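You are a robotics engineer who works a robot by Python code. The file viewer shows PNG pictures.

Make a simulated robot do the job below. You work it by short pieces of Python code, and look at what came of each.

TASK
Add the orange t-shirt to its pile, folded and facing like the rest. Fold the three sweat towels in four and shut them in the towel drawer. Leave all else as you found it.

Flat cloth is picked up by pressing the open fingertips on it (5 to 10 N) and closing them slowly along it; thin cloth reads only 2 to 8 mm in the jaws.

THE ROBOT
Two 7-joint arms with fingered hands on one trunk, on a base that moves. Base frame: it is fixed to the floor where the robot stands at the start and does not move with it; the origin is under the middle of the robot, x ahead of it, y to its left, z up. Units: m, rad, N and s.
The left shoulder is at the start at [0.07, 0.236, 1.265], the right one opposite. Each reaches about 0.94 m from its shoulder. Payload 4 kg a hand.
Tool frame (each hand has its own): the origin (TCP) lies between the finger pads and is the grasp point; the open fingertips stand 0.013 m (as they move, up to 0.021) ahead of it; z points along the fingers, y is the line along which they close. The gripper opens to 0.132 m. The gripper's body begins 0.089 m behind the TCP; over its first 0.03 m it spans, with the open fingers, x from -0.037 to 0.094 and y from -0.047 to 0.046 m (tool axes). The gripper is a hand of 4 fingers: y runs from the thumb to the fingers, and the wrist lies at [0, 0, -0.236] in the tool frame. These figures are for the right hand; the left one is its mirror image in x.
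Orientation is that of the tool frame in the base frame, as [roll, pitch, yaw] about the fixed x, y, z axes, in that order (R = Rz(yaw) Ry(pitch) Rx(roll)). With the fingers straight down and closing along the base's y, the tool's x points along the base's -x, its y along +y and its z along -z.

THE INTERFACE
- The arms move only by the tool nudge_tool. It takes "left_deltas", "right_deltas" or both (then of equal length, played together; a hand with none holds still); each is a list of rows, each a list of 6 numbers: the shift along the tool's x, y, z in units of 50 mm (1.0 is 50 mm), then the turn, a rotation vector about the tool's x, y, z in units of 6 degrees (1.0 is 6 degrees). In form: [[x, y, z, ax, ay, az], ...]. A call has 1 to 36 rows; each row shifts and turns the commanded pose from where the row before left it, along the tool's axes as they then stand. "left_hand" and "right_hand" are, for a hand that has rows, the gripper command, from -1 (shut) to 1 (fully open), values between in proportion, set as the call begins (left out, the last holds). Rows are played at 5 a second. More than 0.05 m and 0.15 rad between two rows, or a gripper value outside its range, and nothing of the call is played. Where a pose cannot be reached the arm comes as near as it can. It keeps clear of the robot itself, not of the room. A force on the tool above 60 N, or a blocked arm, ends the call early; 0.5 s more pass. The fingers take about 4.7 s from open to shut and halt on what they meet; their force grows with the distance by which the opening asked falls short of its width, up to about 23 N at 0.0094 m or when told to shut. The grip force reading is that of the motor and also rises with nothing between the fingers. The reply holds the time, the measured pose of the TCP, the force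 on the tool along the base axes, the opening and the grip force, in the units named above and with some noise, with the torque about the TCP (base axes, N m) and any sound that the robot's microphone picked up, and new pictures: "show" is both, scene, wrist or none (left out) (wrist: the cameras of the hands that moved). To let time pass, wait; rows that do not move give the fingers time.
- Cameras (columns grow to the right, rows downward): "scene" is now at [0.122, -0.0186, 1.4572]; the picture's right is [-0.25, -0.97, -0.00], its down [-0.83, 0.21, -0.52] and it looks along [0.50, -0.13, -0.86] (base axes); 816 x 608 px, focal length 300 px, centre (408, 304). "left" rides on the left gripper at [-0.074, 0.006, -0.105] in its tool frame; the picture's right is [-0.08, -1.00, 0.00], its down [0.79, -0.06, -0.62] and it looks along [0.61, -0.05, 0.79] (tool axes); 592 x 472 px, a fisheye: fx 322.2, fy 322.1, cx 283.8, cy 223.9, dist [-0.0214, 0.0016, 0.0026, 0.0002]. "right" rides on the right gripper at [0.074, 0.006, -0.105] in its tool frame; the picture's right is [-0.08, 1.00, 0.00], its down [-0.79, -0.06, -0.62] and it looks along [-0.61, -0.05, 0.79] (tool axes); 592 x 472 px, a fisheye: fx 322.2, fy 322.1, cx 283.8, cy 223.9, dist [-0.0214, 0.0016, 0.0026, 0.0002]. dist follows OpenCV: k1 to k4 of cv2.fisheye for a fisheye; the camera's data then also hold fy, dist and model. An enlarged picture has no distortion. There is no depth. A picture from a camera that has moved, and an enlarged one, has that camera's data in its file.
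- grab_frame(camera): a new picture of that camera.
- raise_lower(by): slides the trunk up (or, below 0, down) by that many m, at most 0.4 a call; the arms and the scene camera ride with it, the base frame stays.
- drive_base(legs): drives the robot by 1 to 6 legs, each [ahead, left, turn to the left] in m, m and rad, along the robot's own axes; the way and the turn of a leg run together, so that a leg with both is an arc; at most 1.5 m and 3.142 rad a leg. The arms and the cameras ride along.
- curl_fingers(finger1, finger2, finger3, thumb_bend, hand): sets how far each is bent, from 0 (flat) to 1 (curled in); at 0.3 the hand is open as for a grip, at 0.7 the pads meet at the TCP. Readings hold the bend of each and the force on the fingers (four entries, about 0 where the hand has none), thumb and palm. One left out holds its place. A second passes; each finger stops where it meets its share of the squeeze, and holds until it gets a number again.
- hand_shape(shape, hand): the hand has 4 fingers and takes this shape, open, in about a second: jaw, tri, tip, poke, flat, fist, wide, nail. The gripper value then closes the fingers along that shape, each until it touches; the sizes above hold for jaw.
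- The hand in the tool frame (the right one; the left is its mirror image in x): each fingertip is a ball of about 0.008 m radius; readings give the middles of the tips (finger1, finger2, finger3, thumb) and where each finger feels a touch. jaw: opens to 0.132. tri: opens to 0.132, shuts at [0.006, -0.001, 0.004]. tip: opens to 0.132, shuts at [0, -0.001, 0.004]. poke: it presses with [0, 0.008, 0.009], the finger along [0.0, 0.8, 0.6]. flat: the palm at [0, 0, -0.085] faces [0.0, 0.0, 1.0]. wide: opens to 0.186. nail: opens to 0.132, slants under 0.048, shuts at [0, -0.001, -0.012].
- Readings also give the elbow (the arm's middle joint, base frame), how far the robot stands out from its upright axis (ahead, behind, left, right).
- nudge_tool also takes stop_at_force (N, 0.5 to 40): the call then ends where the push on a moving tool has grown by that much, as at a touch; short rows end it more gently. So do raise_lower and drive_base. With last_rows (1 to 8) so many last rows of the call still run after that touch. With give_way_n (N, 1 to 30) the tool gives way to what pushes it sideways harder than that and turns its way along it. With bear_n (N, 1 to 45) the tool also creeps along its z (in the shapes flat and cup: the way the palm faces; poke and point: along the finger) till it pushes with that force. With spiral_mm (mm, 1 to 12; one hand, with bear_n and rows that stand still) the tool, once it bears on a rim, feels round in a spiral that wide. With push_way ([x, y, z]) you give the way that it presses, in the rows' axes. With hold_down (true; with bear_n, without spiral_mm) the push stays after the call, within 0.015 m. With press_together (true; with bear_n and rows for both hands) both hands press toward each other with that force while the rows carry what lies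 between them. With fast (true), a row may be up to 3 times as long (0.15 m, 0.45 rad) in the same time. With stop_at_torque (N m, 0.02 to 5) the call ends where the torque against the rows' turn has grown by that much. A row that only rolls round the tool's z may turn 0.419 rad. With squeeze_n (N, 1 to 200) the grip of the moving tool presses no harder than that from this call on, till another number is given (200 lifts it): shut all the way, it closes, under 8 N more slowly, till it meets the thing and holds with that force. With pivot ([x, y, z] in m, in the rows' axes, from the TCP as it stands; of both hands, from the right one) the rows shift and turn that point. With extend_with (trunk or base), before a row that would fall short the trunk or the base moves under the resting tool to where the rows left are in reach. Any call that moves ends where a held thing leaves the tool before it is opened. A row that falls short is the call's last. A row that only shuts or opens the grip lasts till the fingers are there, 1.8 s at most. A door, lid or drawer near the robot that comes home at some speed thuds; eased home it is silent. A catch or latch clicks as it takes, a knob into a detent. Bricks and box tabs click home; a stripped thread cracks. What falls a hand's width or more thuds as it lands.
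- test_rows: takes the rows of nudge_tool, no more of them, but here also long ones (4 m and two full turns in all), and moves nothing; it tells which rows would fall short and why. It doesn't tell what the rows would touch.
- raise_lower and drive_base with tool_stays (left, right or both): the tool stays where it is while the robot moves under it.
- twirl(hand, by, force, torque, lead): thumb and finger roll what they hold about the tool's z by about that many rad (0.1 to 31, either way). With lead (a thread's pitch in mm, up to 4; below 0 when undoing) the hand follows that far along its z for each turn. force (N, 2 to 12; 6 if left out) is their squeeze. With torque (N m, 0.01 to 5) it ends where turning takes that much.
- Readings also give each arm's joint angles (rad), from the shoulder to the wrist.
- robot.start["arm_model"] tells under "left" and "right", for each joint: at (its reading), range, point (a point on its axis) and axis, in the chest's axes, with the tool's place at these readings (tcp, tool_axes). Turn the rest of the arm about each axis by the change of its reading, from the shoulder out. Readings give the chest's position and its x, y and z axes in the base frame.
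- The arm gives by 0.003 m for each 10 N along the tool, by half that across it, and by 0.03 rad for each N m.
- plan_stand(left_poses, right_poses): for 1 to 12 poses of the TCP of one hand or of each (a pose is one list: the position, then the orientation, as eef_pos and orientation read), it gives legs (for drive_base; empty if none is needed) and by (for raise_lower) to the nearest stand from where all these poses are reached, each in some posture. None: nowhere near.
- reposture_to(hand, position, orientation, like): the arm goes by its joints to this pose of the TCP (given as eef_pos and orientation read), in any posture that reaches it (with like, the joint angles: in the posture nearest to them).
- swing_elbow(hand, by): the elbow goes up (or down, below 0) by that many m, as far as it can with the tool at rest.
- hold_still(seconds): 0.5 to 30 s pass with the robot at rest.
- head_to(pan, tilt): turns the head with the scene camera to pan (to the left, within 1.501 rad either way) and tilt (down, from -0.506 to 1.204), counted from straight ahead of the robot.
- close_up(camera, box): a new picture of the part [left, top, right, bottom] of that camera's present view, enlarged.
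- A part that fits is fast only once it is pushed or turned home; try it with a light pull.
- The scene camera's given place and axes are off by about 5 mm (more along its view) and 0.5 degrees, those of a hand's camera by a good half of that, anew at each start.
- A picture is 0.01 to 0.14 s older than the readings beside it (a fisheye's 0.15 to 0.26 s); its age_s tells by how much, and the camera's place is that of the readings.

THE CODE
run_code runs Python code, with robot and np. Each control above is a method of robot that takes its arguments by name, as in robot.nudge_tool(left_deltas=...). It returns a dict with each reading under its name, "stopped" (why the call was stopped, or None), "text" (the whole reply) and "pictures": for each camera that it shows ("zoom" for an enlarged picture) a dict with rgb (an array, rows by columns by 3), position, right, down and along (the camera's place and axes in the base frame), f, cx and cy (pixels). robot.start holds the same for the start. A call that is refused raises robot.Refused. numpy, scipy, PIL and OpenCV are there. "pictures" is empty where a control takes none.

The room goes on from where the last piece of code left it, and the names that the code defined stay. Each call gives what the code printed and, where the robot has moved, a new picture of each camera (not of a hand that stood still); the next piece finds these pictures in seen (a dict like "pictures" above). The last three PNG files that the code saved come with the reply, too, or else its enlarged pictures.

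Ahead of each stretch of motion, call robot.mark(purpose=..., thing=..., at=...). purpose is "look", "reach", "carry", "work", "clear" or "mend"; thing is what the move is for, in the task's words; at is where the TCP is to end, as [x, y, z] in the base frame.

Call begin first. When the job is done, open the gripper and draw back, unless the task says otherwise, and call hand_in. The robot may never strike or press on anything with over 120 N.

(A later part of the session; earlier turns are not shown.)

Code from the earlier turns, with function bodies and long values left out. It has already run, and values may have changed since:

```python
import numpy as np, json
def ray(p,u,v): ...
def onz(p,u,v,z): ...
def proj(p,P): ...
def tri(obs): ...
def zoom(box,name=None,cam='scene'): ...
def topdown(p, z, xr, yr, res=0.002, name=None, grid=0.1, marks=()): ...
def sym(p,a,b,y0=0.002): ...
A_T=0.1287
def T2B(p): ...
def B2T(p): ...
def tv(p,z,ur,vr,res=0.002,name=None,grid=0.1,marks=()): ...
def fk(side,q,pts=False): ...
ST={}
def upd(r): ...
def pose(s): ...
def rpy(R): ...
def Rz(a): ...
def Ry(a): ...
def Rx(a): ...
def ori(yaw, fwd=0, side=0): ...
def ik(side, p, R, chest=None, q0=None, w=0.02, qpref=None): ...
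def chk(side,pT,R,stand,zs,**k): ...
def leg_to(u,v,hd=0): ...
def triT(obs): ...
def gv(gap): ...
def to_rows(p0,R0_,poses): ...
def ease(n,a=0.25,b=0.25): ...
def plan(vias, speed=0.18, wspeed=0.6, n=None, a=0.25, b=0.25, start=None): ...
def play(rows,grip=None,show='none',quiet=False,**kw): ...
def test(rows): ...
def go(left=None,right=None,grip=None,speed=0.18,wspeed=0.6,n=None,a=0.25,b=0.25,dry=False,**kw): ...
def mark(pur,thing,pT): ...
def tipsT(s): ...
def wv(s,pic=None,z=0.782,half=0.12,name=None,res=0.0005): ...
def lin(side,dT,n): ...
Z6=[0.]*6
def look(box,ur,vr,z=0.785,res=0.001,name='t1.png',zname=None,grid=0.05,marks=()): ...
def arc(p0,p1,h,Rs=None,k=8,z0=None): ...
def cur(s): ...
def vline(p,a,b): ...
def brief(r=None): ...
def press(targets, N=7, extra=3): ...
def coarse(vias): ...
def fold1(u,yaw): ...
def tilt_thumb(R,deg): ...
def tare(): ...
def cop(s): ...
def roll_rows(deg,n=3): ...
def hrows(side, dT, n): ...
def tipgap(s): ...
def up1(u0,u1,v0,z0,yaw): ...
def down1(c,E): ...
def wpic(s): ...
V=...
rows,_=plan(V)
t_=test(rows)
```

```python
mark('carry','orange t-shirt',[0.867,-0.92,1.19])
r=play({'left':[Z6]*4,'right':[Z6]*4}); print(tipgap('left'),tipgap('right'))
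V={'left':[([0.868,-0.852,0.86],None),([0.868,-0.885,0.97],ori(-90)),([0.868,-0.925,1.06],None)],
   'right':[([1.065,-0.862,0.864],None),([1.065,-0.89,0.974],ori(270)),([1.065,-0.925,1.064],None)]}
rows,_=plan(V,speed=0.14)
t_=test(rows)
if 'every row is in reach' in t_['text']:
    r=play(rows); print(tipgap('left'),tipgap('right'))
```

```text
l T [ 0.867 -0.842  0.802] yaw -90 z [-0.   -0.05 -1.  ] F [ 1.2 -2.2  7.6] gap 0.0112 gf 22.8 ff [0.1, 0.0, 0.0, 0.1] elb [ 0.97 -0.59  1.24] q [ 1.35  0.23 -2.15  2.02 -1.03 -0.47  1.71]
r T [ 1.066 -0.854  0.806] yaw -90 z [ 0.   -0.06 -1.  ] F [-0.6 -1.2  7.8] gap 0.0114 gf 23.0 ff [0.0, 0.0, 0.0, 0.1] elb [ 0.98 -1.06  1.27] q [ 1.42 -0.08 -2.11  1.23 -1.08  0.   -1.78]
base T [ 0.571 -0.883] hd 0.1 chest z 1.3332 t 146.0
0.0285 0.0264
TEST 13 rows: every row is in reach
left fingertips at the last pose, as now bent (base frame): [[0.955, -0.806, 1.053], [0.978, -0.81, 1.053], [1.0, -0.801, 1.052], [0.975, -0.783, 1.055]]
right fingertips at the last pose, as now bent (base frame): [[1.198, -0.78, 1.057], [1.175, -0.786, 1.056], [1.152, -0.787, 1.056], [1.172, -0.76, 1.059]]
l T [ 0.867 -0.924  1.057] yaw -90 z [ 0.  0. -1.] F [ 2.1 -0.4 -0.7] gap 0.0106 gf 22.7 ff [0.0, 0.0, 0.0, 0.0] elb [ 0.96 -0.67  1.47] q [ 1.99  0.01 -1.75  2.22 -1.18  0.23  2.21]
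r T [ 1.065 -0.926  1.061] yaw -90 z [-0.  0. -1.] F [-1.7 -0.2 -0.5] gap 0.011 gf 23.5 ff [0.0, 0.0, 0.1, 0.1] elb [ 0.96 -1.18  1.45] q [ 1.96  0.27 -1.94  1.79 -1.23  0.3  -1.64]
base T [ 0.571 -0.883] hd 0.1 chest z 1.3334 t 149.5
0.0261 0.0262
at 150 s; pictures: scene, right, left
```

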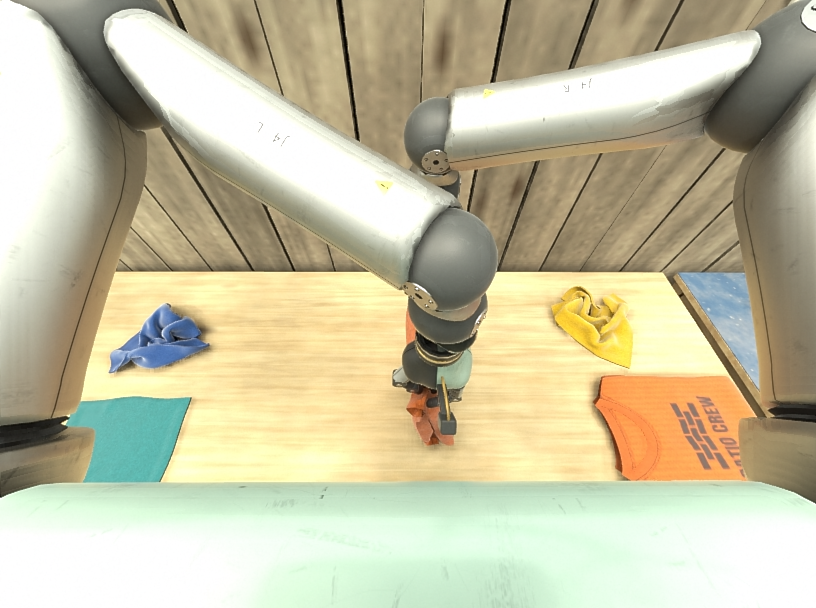

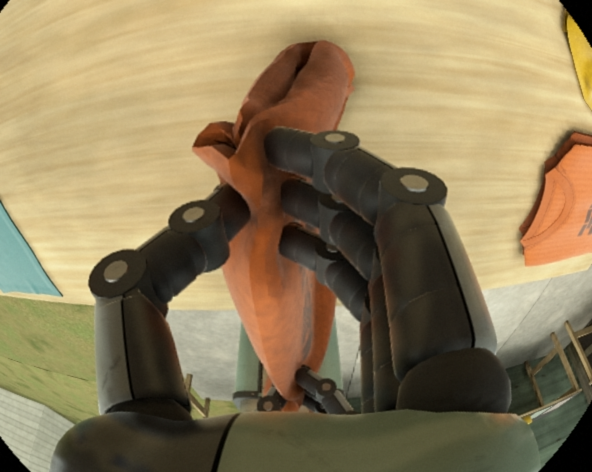

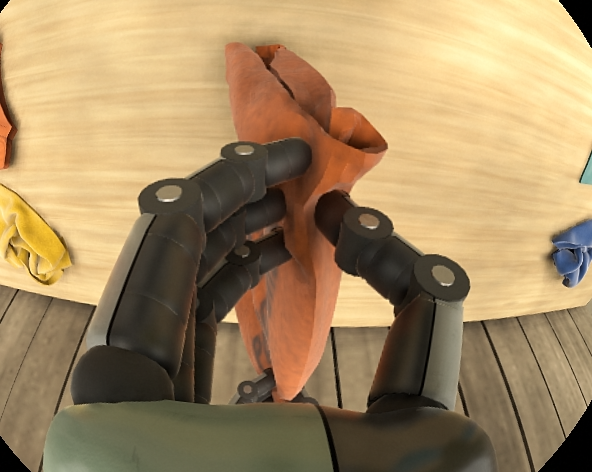

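```python
r=robot.grab_frame(camera='scene'); upd(r) if 'left_eef_pos' in r else None; print(r['text'][:300]); brief()
def turn_vias(c0,c1,rad,k=6,a0=0,a1=-180):
    L=[];Rr=[]
    for i in range(1,k+1):
        f=i/k; a=a0+(a1-a0)*f; c=np.array(c0)+(np.array(c1)-np.array(c0))*f
        d=Rz(a)@np.array([-rad,0,0])
        L.append((c+d,ori(-90+a))); Rr.append((c-d+[0,0,0.004],ori(270+a)))
    return {'left':L,'right':Rr}
cc=(cur('left')+cur('right'))/2; cc[2]=cur('left')[2]
rows,_=plan(turn_vias(cc,[0.975,-0.85,cc[2]],0.097),wspeed=0.62)
t_=test(rows)
```

```text
taken
l T [ 0.867 -0.924  1.057] yaw -90 z [ 0.  0. -1.] F [ 2.1 -0.4 -0.7] gap 0.0106 gf 22.7 ff [0.0, 0.0, 0.0, 0.0] elb [ 0.96 -0.67  1.47] q [ 1.99  0.01 -1.75  2.22 -1.18  0.23  2.21]
r T [ 1.065 -0.926  1.061] yaw -90 z [-0.  0. -1.] F [-1.7 -0.2 -0.5] gap 0.011 gf 23.5 ff [0.0, 0.0, 0.1, 0.1] elb [ 0.96 -1.18  1.45] q [ 1.96  0.27 -1.94  1.79 -1.23  0.3  -1.64]
base T [ 0.571 -0.883] hd 0.1 chest z 1.3334 t 149.5
TEST 33 rows: every row is in reach
left fingertips at the last pose, as now bent (base frame): [[1.194, -0.703, 1.053], [1.171, -0.699, 1.053], [1.149, -0.708, 1.052], [1.174, -0.725, 1.055]]
right fingertips at the last pose, as now bent (base frame): [[0.956, -0.73, 1.057], [0.978, -0.724, 1.056], [1.002, -0.723, 1.057], [0.982, -0.749, 1.059]]
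at 150 s; pictures: scene
```

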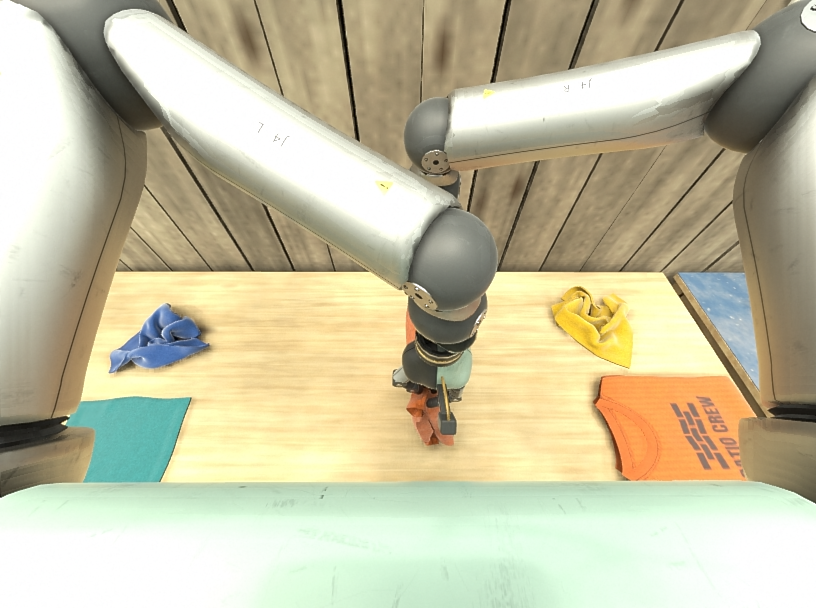

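```python
mark('carry','orange t-shirt',[0.97,-0.79,1.18])
brief(robot.raise_lower(by=0.12))
cc=(cur('left')+cur('right'))/2; cc[2]=cur('left')[2]
rows,_=plan(turn_vias(cc,[0.99,-0.885,cc[2]],0.097,k=4,a0=0,a1=-90),wspeed=0.6)
r=play(rows)
zoom([290,270,530,470],'z1.png');
```

```text
l T [ 0.868 -0.925  1.176] yaw -90 z [-0.  0. -1.] F [ 2.2 -0.3 -0.6] gap 0.0106 gf 23.0 ff [0.1, 0.1, 0.0, 0.0] elb [ 0.96 -0.68  1.59] q [ 1.99  0.01 -1.76  2.22 -1.18  0.22  2.21]
r T [ 1.065 -0.926  1.18 ] yaw -90 z [-0.  0. -1.] F [-1.8 -0.2 -0.3] gap 0.011 gf 22.8 ff [0.0, 0.0, 0.0, 0.0] elb [ 0.96 -1.18  1.57] q [ 1.96  0.27 -1.94  1.79 -1.23  0.31 -1.64]
base T [ 0.571 -0.883] hd 0.1 chest z 1.4526 t 152.1
l T [ 0.988 -0.786  1.177] yaw -180 z [ 0.  0. -1.] F [ 0.4 -1.6 -0.8] gap 0.0068 gf 23.3 ff [0.1, 0.0, 0.1, 0.0] elb [ 0.93 -0.53  1.6 ] q [ 2.08  0.44 -2.04  2.17 -1.13  0.25  0.11]
r T [ 0.989 -0.98   1.181] yaw -180 z [-0. -0. -1.] F [ 0.3  1.6 -0.4] gap 0.0073 gf 23.6 ff [0.1, 0.0, 0.0, 0.1] elb [ 0.94 -1.25  1.58] q [ 2.01  0.46 -1.95  2.15 -1.22  0.24  0.09]
base T [ 0.571 -0.883] hd 0.1 chest z 1.4544 t 156.9
at 158 s; pictures: scene, right, left, z1.png
```

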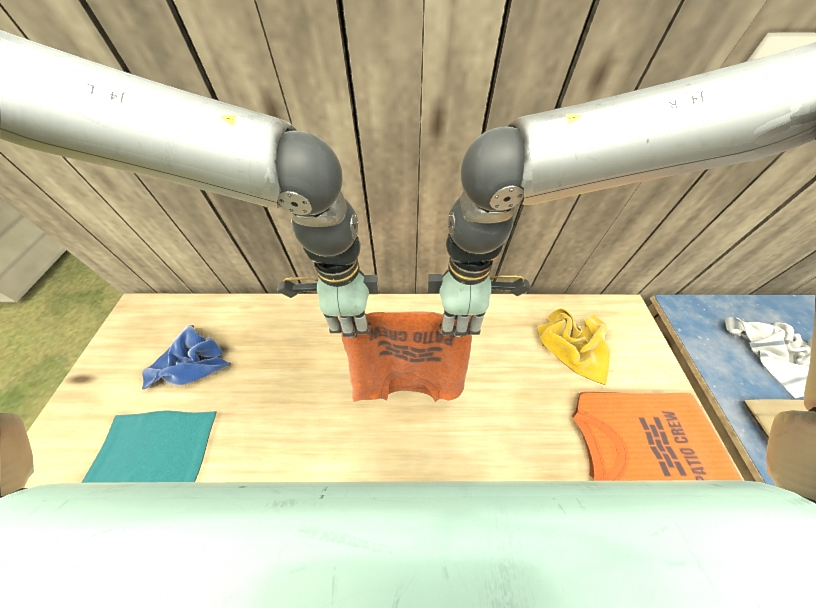

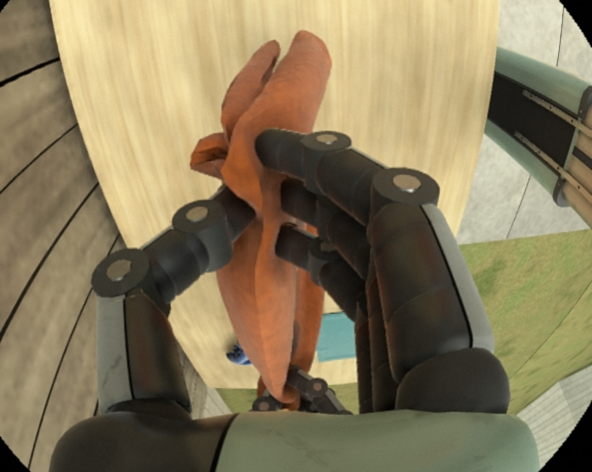

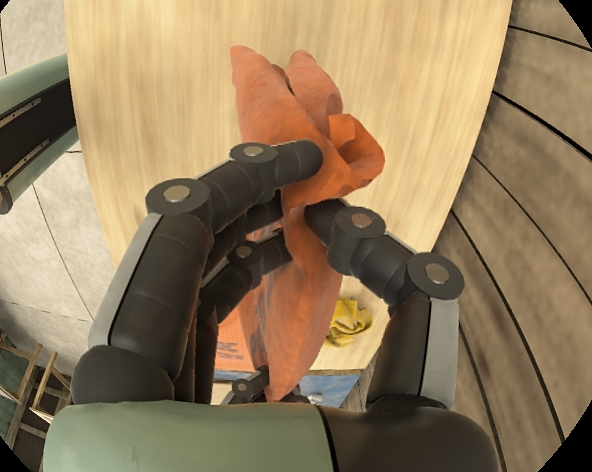

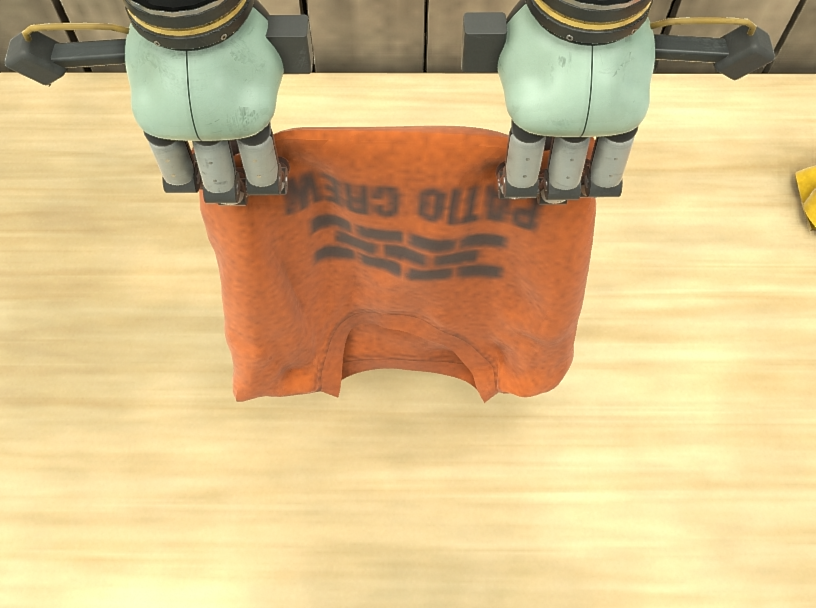

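```python
Zh=zoom([290,270,530,470])
def onu(p,x,y,u):
    o,d=ray(p,x,y);o=B2T(o);d=B2T(d);return o+d*(u-o[0])/d[0]
for uu in(0.965,0.98): print([onu(Zh,*q,uu).round(3) for q in[(338,397),(486,402),(237,401),(565,380)]])
def virt(vs,stand,zs):
    x,y,h=ST['robot x, y, heading']; b=B2T([x,y,0]); hd=np.degrees(h-A_T); Rr=Rz(hd-stand[2]); dz=ST['chest position'][2]-zs
    return [(b+Rr@(np.array(p)-[stand[0],stand[1],0])+[0,0,dz],Rr@R) for p,R in vs]
def layv(u,yaw,pts): return [([u,v,z],ori(yaw,0,sd)) for v,z,sd in pts]
for stand in((0.43,-1.38,-15),(0.45,-1.35,-25),(0.45,-1.37,0)):
    A=[(-1.33,1.16,0),(-1.40,1.10,0),(-1.50,1.03,0)]; B=[(-1.50,0.96,0),(-1.58,0.90,0),(-1.64,0.835,0),(-1.67,0.835,0)]
    tvv=turn_vias([0.989,-0.883,1.177],[0.989,-0.85,1.177],0.097,k=2,a0=-90,a1=-150)
    V={'left':tvv['left']+virt(layv(0.942,-270,A),stand,1.454)+virt(layv(0.942,-270,B),stand,1.32),
       'right':tvv['right']+virt(layv(0.748,90,A),stand,1.454)+virt(layv(0.748,90,B),stand,1.32)}
    print(stand); r=robot.test_rows(**{s+'_deltas':x for s,x in coarse(V).items()}); print([l for l in r['text'].split('\n') if 'fingertips' not in l])
```

```text
[array([ 0.965, -0.825,  0.814]), array([ 0.965, -0.963,  0.799]), array([ 0.965, -0.731,  0.802]), array([ 0.965, -1.027,  0.86 ])]
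[array([ 0.98 , -0.822,  0.766]), array([ 0.98 , -0.967,  0.75 ]), array([ 0.98 , -0.722,  0.754]), array([ 0.98 , -1.036,  0.815])]
(0.43, -1.38, -15)
['left hand would fall short: row 9 (row 9: joint 2 at its end (1 is at the shoulder); short by 0.029 m and 0.0 rad; no clear posture reaches the last pose from here; it does with the base 0.0 m ahead and -0.1 to the left; it does with the tool turned by [-0.244, -0.105, 0.0] rad about the base axes; with extend_with the robot looks for a place from which the rows are in reach)']
(0.45, -1.35, -25)
['every row is in reach']
(0.45, -1.37, 0)
['left hand would fall short: row 7, 8, 9 (row 7: joint 2, 5 at its end (1 is at the shoulder); short by 0.029 m and 0.0 rad; no clear posture reaches the last pose from here; it does with the base 0.0 m ahead and -0.3 to the left; with extend_with the robot looks for a place from which the rows are in reach)']
at 161 s; pictures: scene, 164_zoom.png
```

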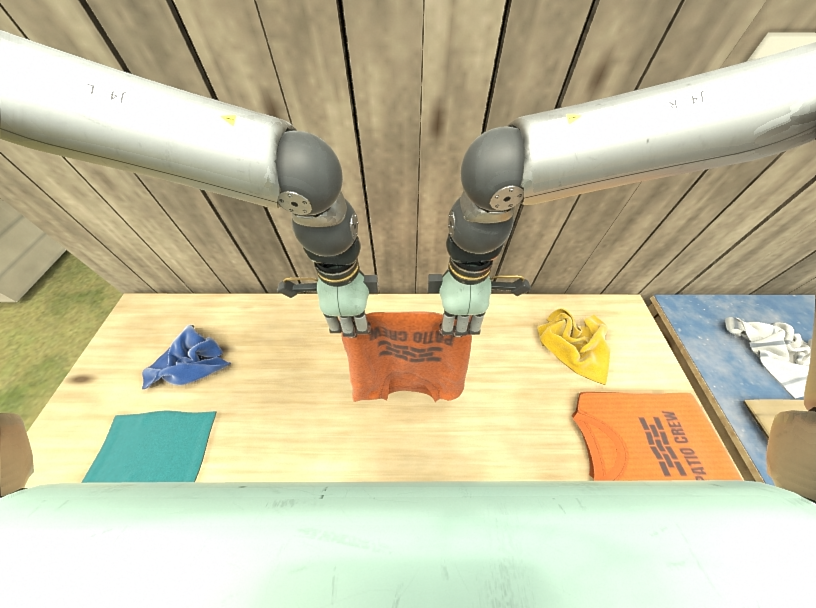

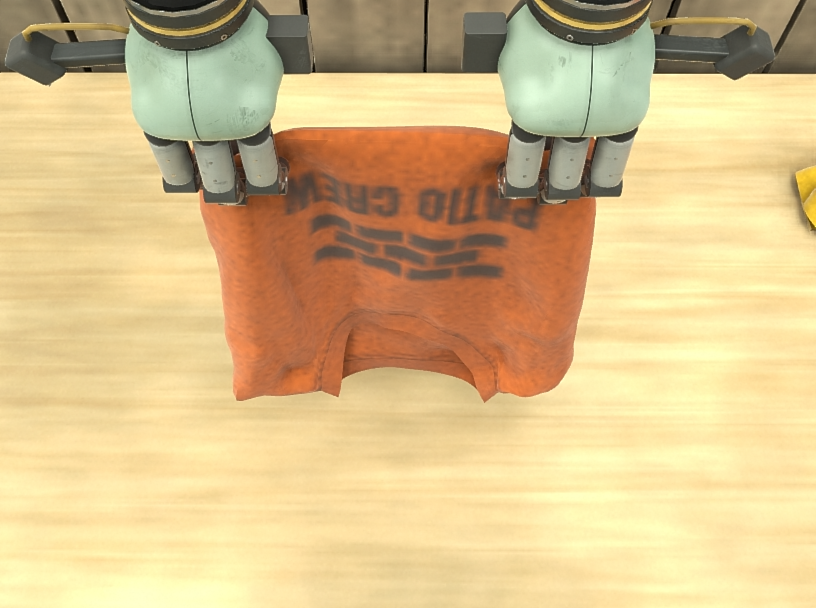

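```python
SP=(0.45,-1.35,-25)
zs=ST['chest position'][2]
eL=virt([([0.942,-1.318,1.185],ori(-270))],SP,zs)[0]; eR=virt([([0.748,-1.318,1.189],ori(90))],SP,zs)[0]
c1=(eL[0]+eR[0])/2; c1[2]=1.185
c0=(cur('left')+cur('right'))/2; c0[2]=cur('left')[2]
V=turn_vias(c0,c1,0.097,k=3,a0=-90,a1=-155)
print(eL[0],V['left'][-1][0],eR[0],V['right'][-1][0])
rows,_=plan(V,wspeed=0.5,speed=0.14)
t_=test(rows)
if 'every row is in reach' in t_['text']:
    mark('carry','orange t-shirt',[0.748,-1.318,1.189])
    r=play(rows)
    r=robot.drive_base(legs=[leg_to(*SP)]); brief(r)
```

```text
[ 1.00351119 -0.64595602  1.185     ] [ 1.00356456 -0.64607027  1.185     ] [ 0.82779421 -0.72817246  1.189     ] [ 0.82774085 -0.72805821  1.189     ]
TEST 15 rows: every row is in reach
left fingertips at the last pose, as now bent (base frame): [[1.101, -0.505, 1.182], [1.076, -0.508, 1.18], [1.06, -0.526, 1.181], [1.088, -0.527, 1.184]]
right fingertips at the last pose, as now bent (base frame): [[0.895, -0.628, 1.185], [0.912, -0.611, 1.183], [0.934, -0.602, 1.186], [0.925, -0.632, 1.187]]
l T [ 1.002 -0.644  1.184] yaw 115 z [ 0.01 -0.   -1.  ] F [-2.7 -1.7 -0.4] gap 0.0055 gf 23.2 ff [0.0, 0.1, 0.0, 0.1] elb [ 0.86 -0.42  1.6 ] q [ 2.22  0.8  -2.24  2.21 -1.17  0.24 -1.4 ]
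r T [ 0.827 -0.725  1.19 ] yaw 115 z [ 0. -0. -1.] F [ 3.2  1.3 -0.6] gap 0.007 gf 23.3 ff [0.0, 0.1, 0.0, 0.1] elb [ 0.93 -0.98  1.58] q [ 1.99 -0.32 -1.65  1.92 -1.24  0.3   1.84]
base T [ 0.571 -0.883] hd 0.1 chest z 1.4538 t 163.9
l T [ 0.942 -1.32   1.184] yaw 90 z [ 0. -0. -1.] F [-3.1 -0.1 -0.8] gap 0.0055 gf 23.1 ff [0.0, 0.0, 0.0, 0.1] elb [ 0.91 -1.05  1.59] q [ 2.22  0.8  -2.24  2.21 -1.17  0.24 -1.4 ]
r T [ 0.749 -1.32   1.19 ] yaw 90 z [ 0.  0. -1.] F [ 3.3 -0.1 -0.8] gap 0.0066 gf 23.0 ff [0.1, 0.0, 0.0, 0.0] elb [ 0.74 -1.6   1.58] q [ 1.98 -0.31 -1.65  1.93 -1.24  0.29  1.84]
base T [ 0.45  -1.354] hd -24.6 chest z 1.4538 t 167.7
at 168 s; pictures: scene, right, left
```

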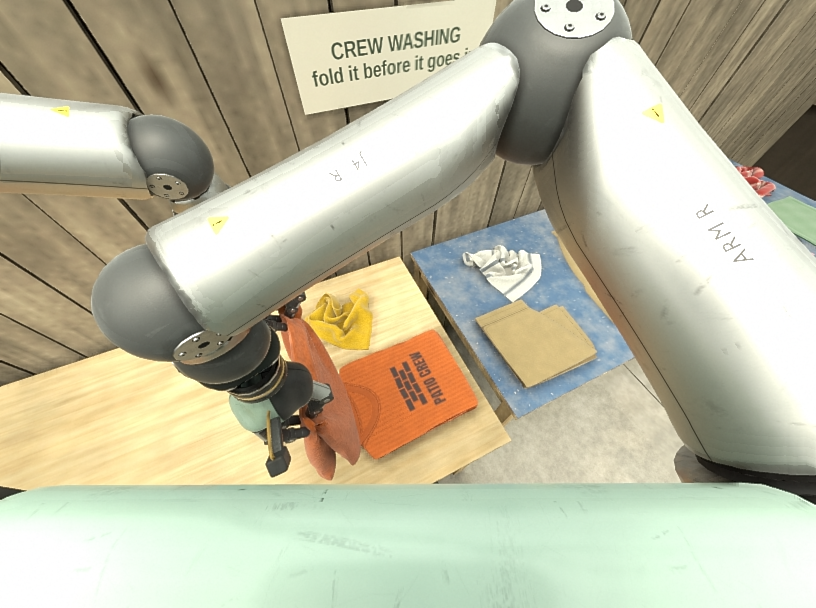

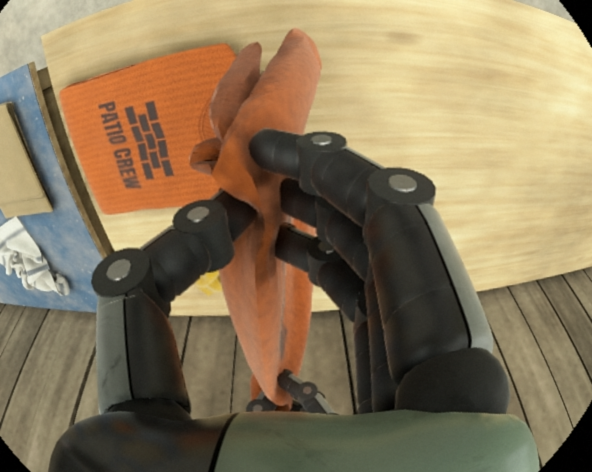

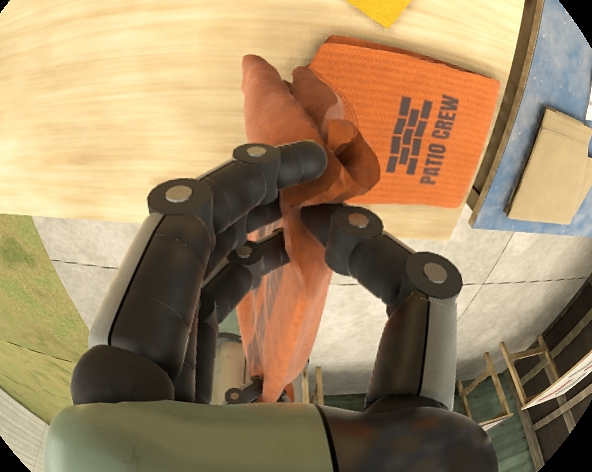

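```python
print('collar half near',triT([(seen['scene'],331,478),(seen['right'],296,29)]))
print('hem half near',triT([(seen['scene'],357,463),(seen['right'],258,43)]))
for uv in[(476,406),(377,459),(437,330)]: print(B2T(onz(seen['scene'],*uv,0.812)).round(3))
for uv in[(499,81),(466,208),(332,36)]: print('L',B2T(onz(seen['left'],*uv,0.812)).round(3))
for uv in[(61,90),(227,43),(105,213)]: print('R',B2T(onz(seen['right'],*uv,0.812)).round(3))
zoom([270,290,490,490],'z1.png');
```

```text
collar half near (array([ 0.6895, -1.2991,  0.981 ]), array([0.0045, 0.0045]))
hem half near (array([ 0.7094, -1.3447,  0.8887]), array([0.0033, 0.0033]))
[ 0.716 -1.683  0.812]
[ 0.708 -1.386  0.812]
[ 0.976 -1.699  0.812]
L [ 0.976 -1.684  0.812]
L [ 0.709 -1.709  0.812]
L [ 0.986 -1.385  0.812]
R [ 0.724 -1.709  0.812]
R [ 0.714 -1.398  0.812]
R [ 0.995 -1.711  0.812]
at 170 s; pictures: z1.png
```

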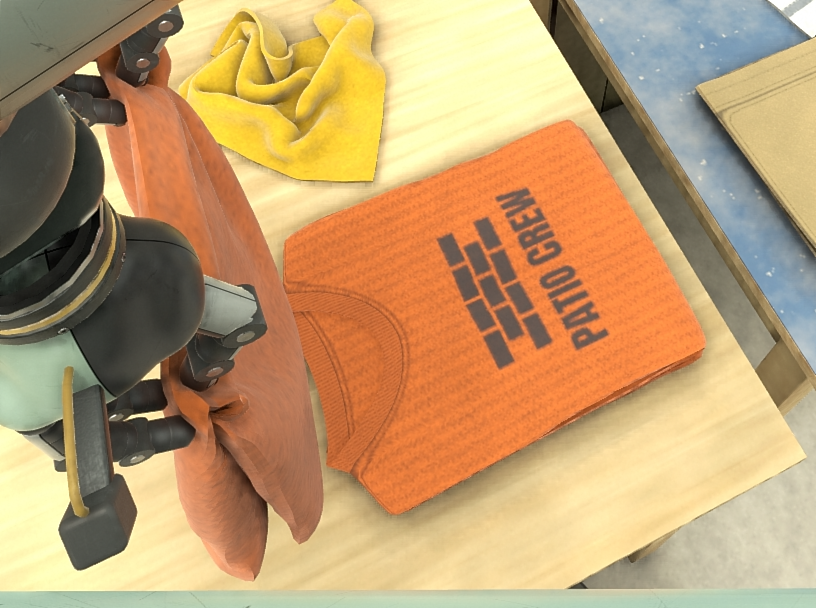

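```python
mark('carry','orange t-shirt',[0.754,-1.638,0.84])
uL,uR=0.943,0.755
brief(robot.raise_lower(by=-0.035))
A=[(-1.335,1.135,0),(-1.365,1.115,0),(-1.425,1.085,0),(-1.505,1.04,0)]
rows,_=plan({'left':layv(uL,-270,A),'right':layv(uR,90,[(v,z+0.005,s) for v,z,s in A])},speed=0.09)
t_=test(rows)
if 'every row is in reach' in t_['text']:
    r=play(rows)
    zoom([310,280,510,490],'z1.png');
```

```text
l T [ 0.942 -1.318  1.15 ] yaw 90 z [ 0. -0. -1.] F [-3.  -0.3 -0.7] gap 0.0055 gf 22.9 ff [0.1, 0.0, 0.0, 0.0] elb [ 0.91 -1.05  1.56] q [ 2.22  0.8  -2.23  2.21 -1.18  0.25 -1.4 ]
r T [ 0.748 -1.318  1.154] yaw 90 z [ 0. -0. -1.] F [ 3.2 -0.1 -0.7] gap 0.0066 gf 23.0 ff [0.0, 0.0, 0.0, 0.1] elb [ 0.74 -1.59  1.55] q [ 1.99 -0.32 -1.65  1.92 -1.24  0.29  1.84]
base T [ 0.45  -1.354] hd -24.6 chest z 1.4189 t 170.8
TEST 16 rows: every row is in reach
left fingertips at the last pose, as now bent (base frame): [[1.154, -1.377, 1.037], [1.13, -1.368, 1.033], [1.108, -1.378, 1.035], [1.132, -1.389, 1.038]]
right fingertips at the last pose, as now bent (base frame): [[0.92, -1.403, 1.041], [0.942, -1.393, 1.038], [0.965, -1.395, 1.04], [0.945, -1.416, 1.042]]
l T [ 0.945 -1.507  1.039] yaw 90 z [ 0. -0. -1.] F [-1.1 -0.3 -0.5] gap 0.0055 gf 22.9 ff [0.1, 0.0, 0.0, 0.0] elb [ 0.94 -1.25  1.49] q [ 1.83  0.25 -2.15  1.71 -1.03  0.18 -1.27]
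r T [ 0.755 -1.507  1.045] yaw 90 z [-0.  0. -1.] F [ 1.1  0.3 -0.4] gap 0.0066 gf 22.7 ff [0.0, 0.0, 0.1, 0.0] elb [ 0.72 -1.75  1.49] q [ 1.81  0.13 -2.01  2.16 -1.1  -0.02  1.54]
base T [ 0.45  -1.354] hd -24.6 chest z 1.4184 t 174.8
at 175 s; pictures: scene, right, left, z1.png
```

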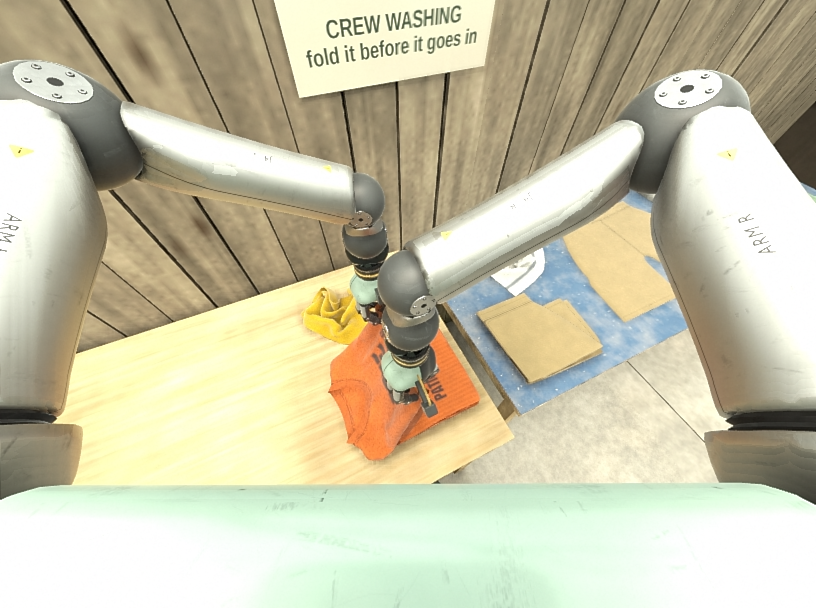

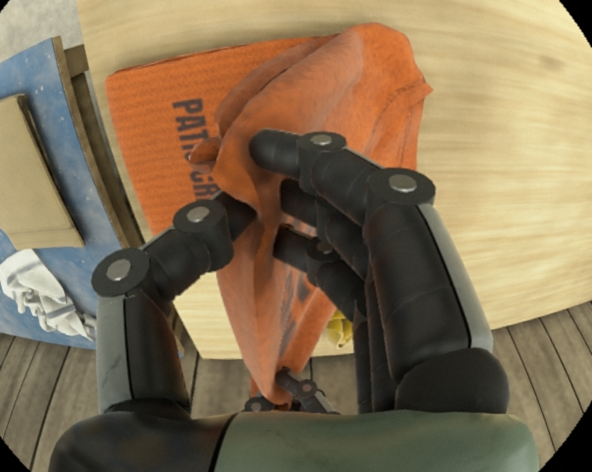

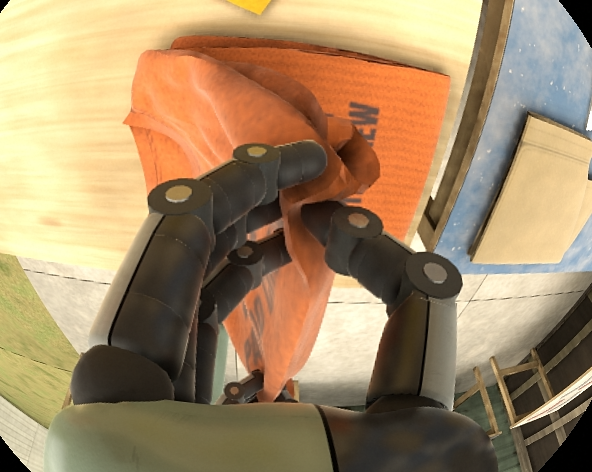

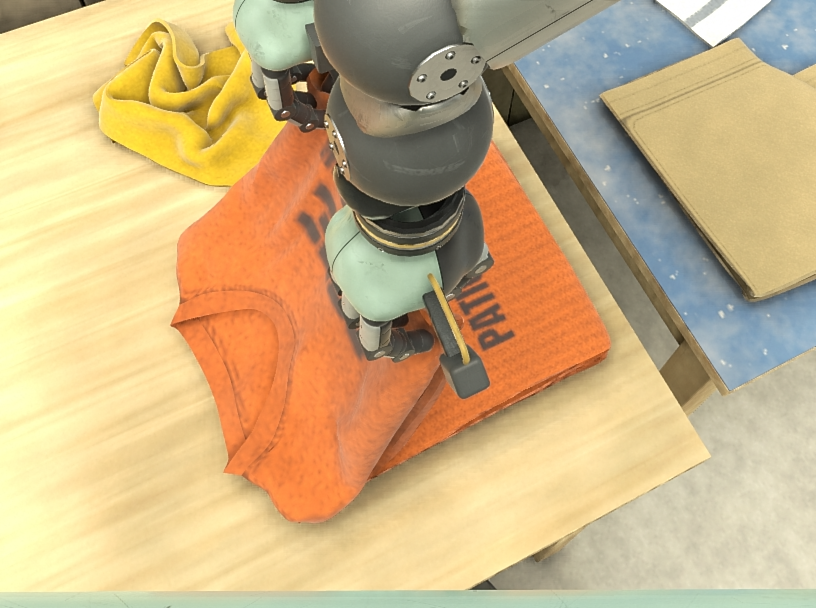

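```python
print('near tip',triT([(seen['scene'],346.5,442.5),(seen['right'],433,90)]),'far tip',triT([(seen['scene'],328.5,391.5),(seen['left'],123,122)]))
brief(robot.raise_lower(by=-0.07))
B=[(-1.56,0.935,0),(-1.61,0.885,0),(-1.64,0.846,0)]
uL,uR=0.946,0.756
rows,_=plan({'left':layv(uL,-270,B),'right':layv(uR,90,[(v-0.006,z+0.005,s) for v,z,s in B])},speed=0.09)
t_=test(rows)
if 'every row is in reach' in t_['text']:
    r=play(rows)
    look(None,(0.62,1.08),(-1.8,-1.22),z=0.825,res=0.0007,zname='z1.png',marks=[(0.71,-1.692),(0.987,-1.692),(0.71,-1.38),(0.987,-1.375),(0.77,-1.33),(0.917,-1.327)])
```

```text
near tip (array([ 0.7706, -1.3317,  0.7982]), array([0.0006, 0.0006])) far tip (array([ 0.9031, -1.3309,  0.8304]), array([0.0007, 0.0007]))
l T [ 0.944 -1.506  0.97 ] yaw 90 z [ 0. -0. -1.] F [-1.2 -0.5 -0.2] gap 0.0055 gf 23.1 ff [0.0, 0.1, 0.1, 0.0] elb [ 0.94 -1.25  1.42] q [ 1.84  0.25 -2.17  1.71 -1.01  0.18 -1.27]
r T [ 0.754 -1.507  0.975] yaw 90 z [ 0. -0. -1.] F [ 1.4  0.  -0.4] gap 0.0066 gf 22.3 ff [0.2, 0.1, 0.1, 0.1] elb [ 0.72 -1.75  1.42] q [ 1.82  0.13 -2.02  2.16 -1.09 -0.02  1.54]
base T [ 0.45  -1.354] hd -24.6 chest z 1.3488 t 176.7
TEST 14 rows: every row is in reach
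left fingertips at the last pose, as now bent (base frame): [[1.173, -1.509, 0.843], [1.149, -1.5, 0.839], [1.127, -1.511, 0.841], [1.152, -1.521, 0.844]]
right fingertips at the last pose, as now bent (base frame): [[0.939, -1.54, 0.847], [0.961, -1.53, 0.844], [0.985, -1.533, 0.846], [0.964, -1.553, 0.848]]
l T [ 0.946 -1.64   0.847] yaw 90 z [-0.  0. -1.] F [-1.9  1.5  4.6] gap 0.0055 gf 23.4 ff [0.0, 0.0, 0.0, 0.0] elb [ 0.87 -1.39  1.29] q [ 1.46 -0.21 -2.19  0.89 -1.02  0.27 -1.5 ]
r T [ 0.756 -1.645  0.852] yaw 90 z [ 0.    0.01 -1.  ] F [1.3 1.6 3.7] gap 0.0066 gf 23.5 ff [0.0, 0.0, 0.0, 0.0] elb [ 0.65 -1.85  1.33] q [ 1.55  0.48 -2.2   1.96 -0.97 -0.24  0.99]
base T [ 0.45  -1.354] hd -24.6 chest z 1.349 t 180.4
at 181 s; pictures: scene, right, left, z1.png, t1.png
```

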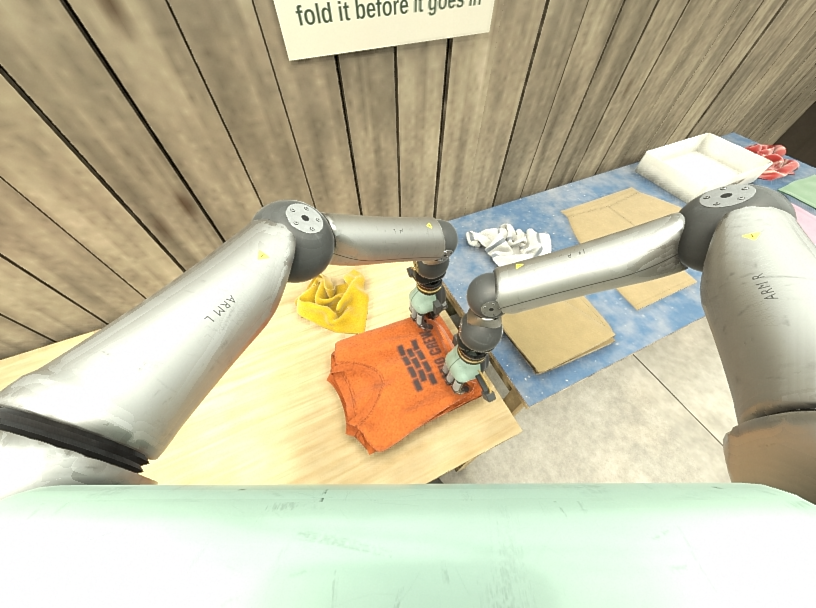

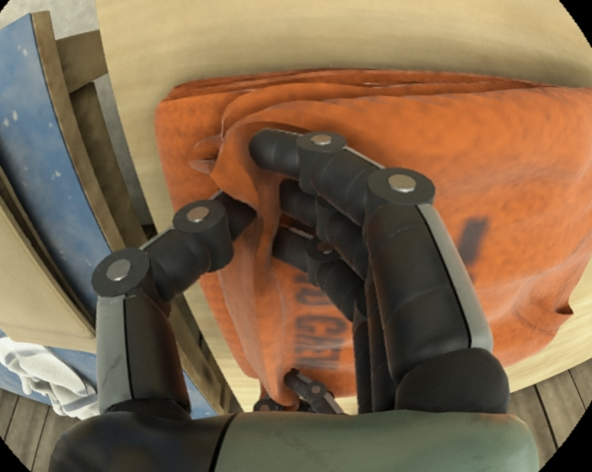

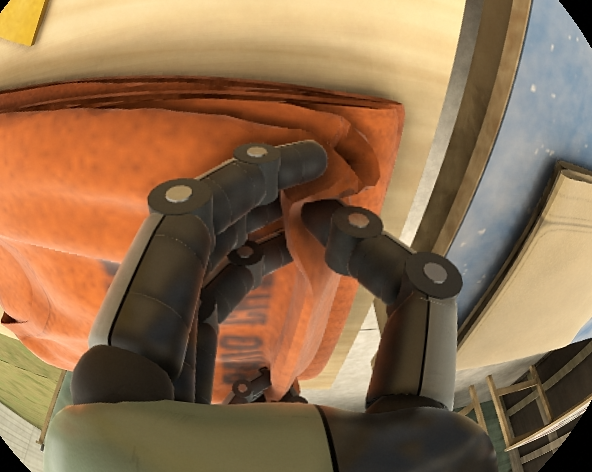

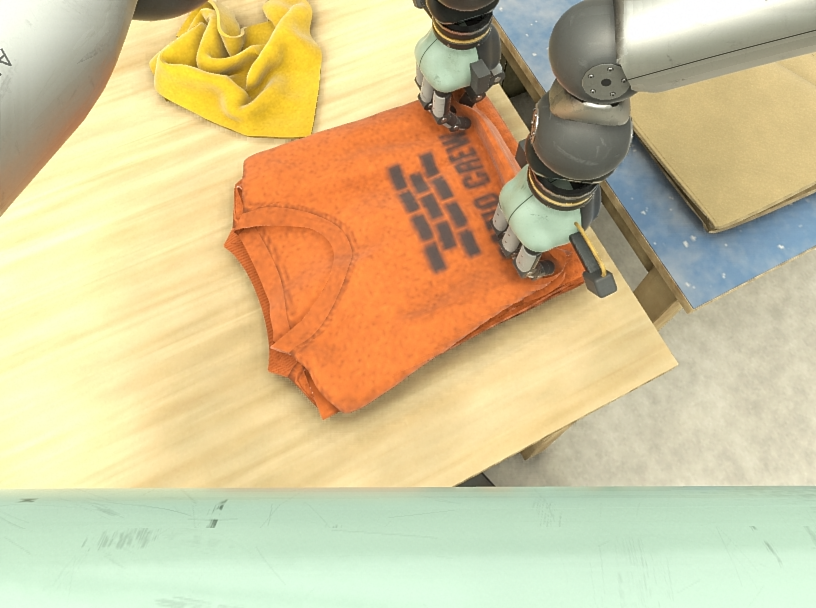

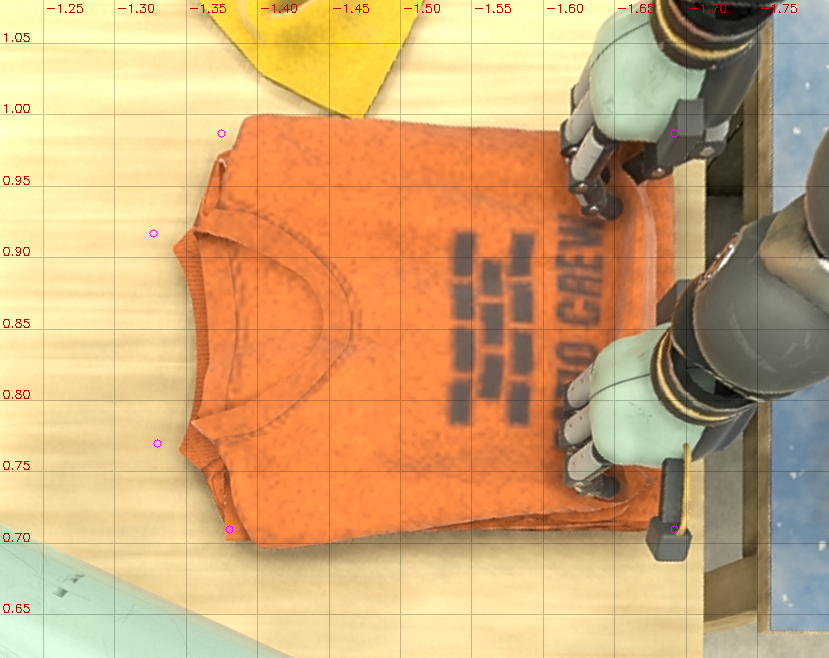

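```python
mark('clear','orange t-shirt',[0.76,-1.62,0.95])
r=play({'left':lin('left',[0,-0.002,0.004],8),'right':lin('right',[0,-0.002,0.004],8)},grip={'left':0.046,'right':0.046},quiet=True)
V={'left':[([0.946,-1.64,0.89],None),([0.97,-1.50,0.96],ori(-225)),([0.92,-1.25,0.98],ori(-160))],
   'right':[([0.756,-1.647,0.895],None),([0.72,-1.70,0.96],ori(80)),([0.66,-1.76,0.98],ori(65))]}
rows,_=plan(V,wspeed=0.7)
t_=test(rows)
if 'every row is in reach' in t_['text']:
    r=play(rows)
    look(None,(0.62,1.08),(-1.8,-1.22),z=0.828,res=0.0007,zname='z1.png',marks=[(0.71,-1.692),(0.987,-1.692),(0.71,-1.38),(0.987,-1.375),(0.77,-1.33),(0.917,-1.327)])
```

```text
TEST 20 rows: every row is in reach
left fingertips at the last pose, as now bent (base frame): [[1.041, -1.113, 0.976], [1.051, -1.134, 0.976], [1.061, -1.154, 0.976], [1.099, -1.109, 0.978]]
right fingertips at the last pose, as now bent (base frame): [[0.867, -1.629, 0.975], [0.889, -1.636, 0.975], [0.91, -1.643, 0.975], [0.872, -1.688, 0.978]]
l T [ 0.92 -1.25  0.98] yaw -160 z [-0.  0. -1.] F [ 0.  -0.7  0.2] gap 0.0453 gf 0.1 ff [0.1, 0.0, 0.1, 0.0] elb [ 0.9  -0.98  1.38] q [ 1.79  1.08 -2.04  2.26 -1.29 -0.1   0.36]
r T [ 0.66  -1.759  0.98 ] yaw 65 z [ 0.   -0.01 -1.  ] F [0.1 0.4 0. ] gap 0.0477 gf 0.1 ff [0.0, 0.0, 0.1, 0.0] elb [ 0.47 -1.94  1.4 ] q [ 1.91  1.04 -2.2   2.36 -1.22 -0.12  1.24]
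base T [ 0.45  -1.354] hd -24.6 chest z 1.3486 t 191.1
at 191 s; pictures: scene, right, left, z1.png, t1.png
```

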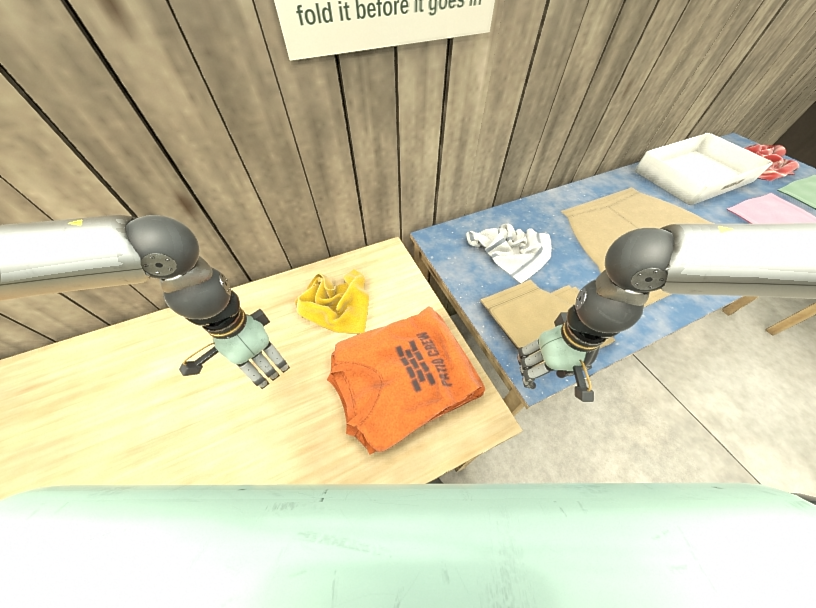

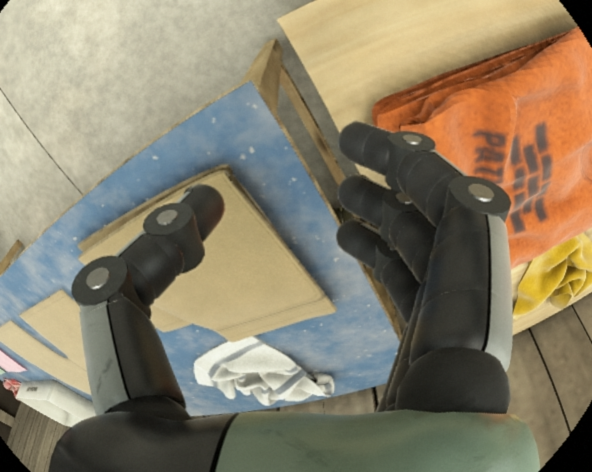

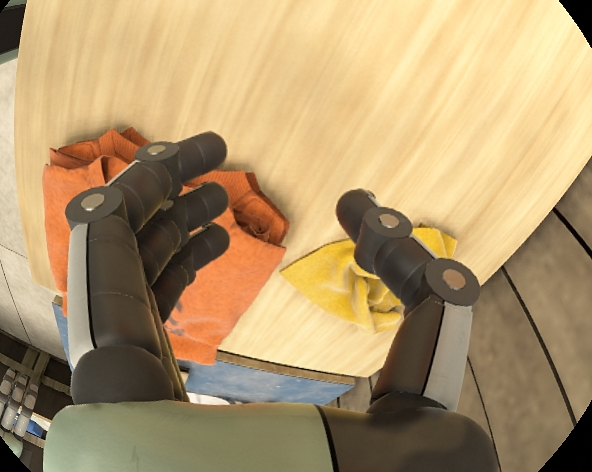

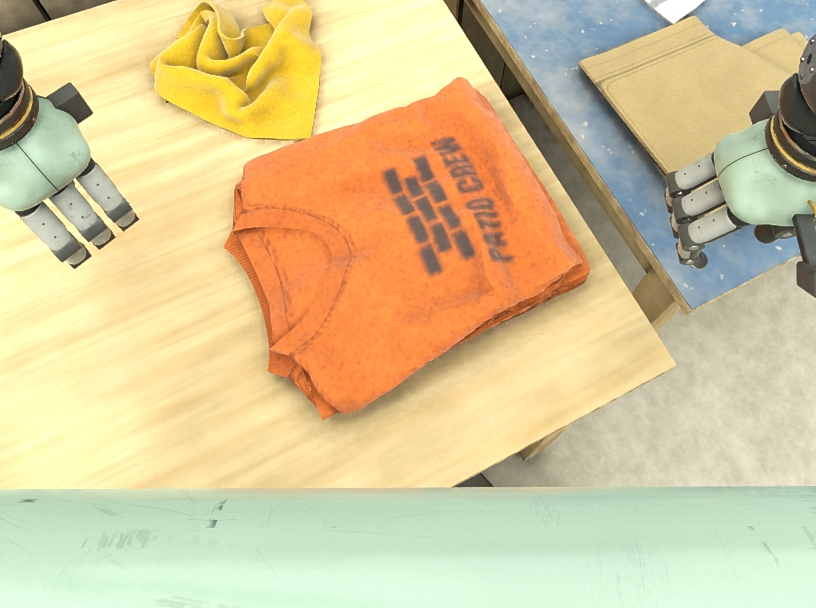

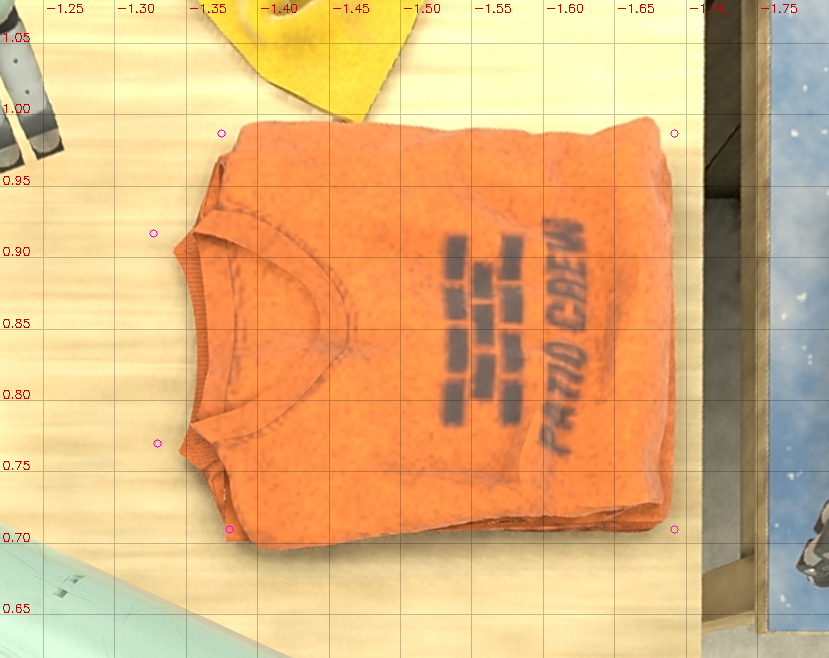

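```python
Zy=zoom([280,255,390,345],'z1.png')
Wy=wpic('left')
Zyl=zoom([260,200,480,350],'z2.png','left')
tv(Zy,0.795,(0.96,1.32),(-1.58,-1.24),0.0005,'t1.png',grid=0.05);
```

```text
at 191 s; pictures: z1.png, z2.png, t1.png
```

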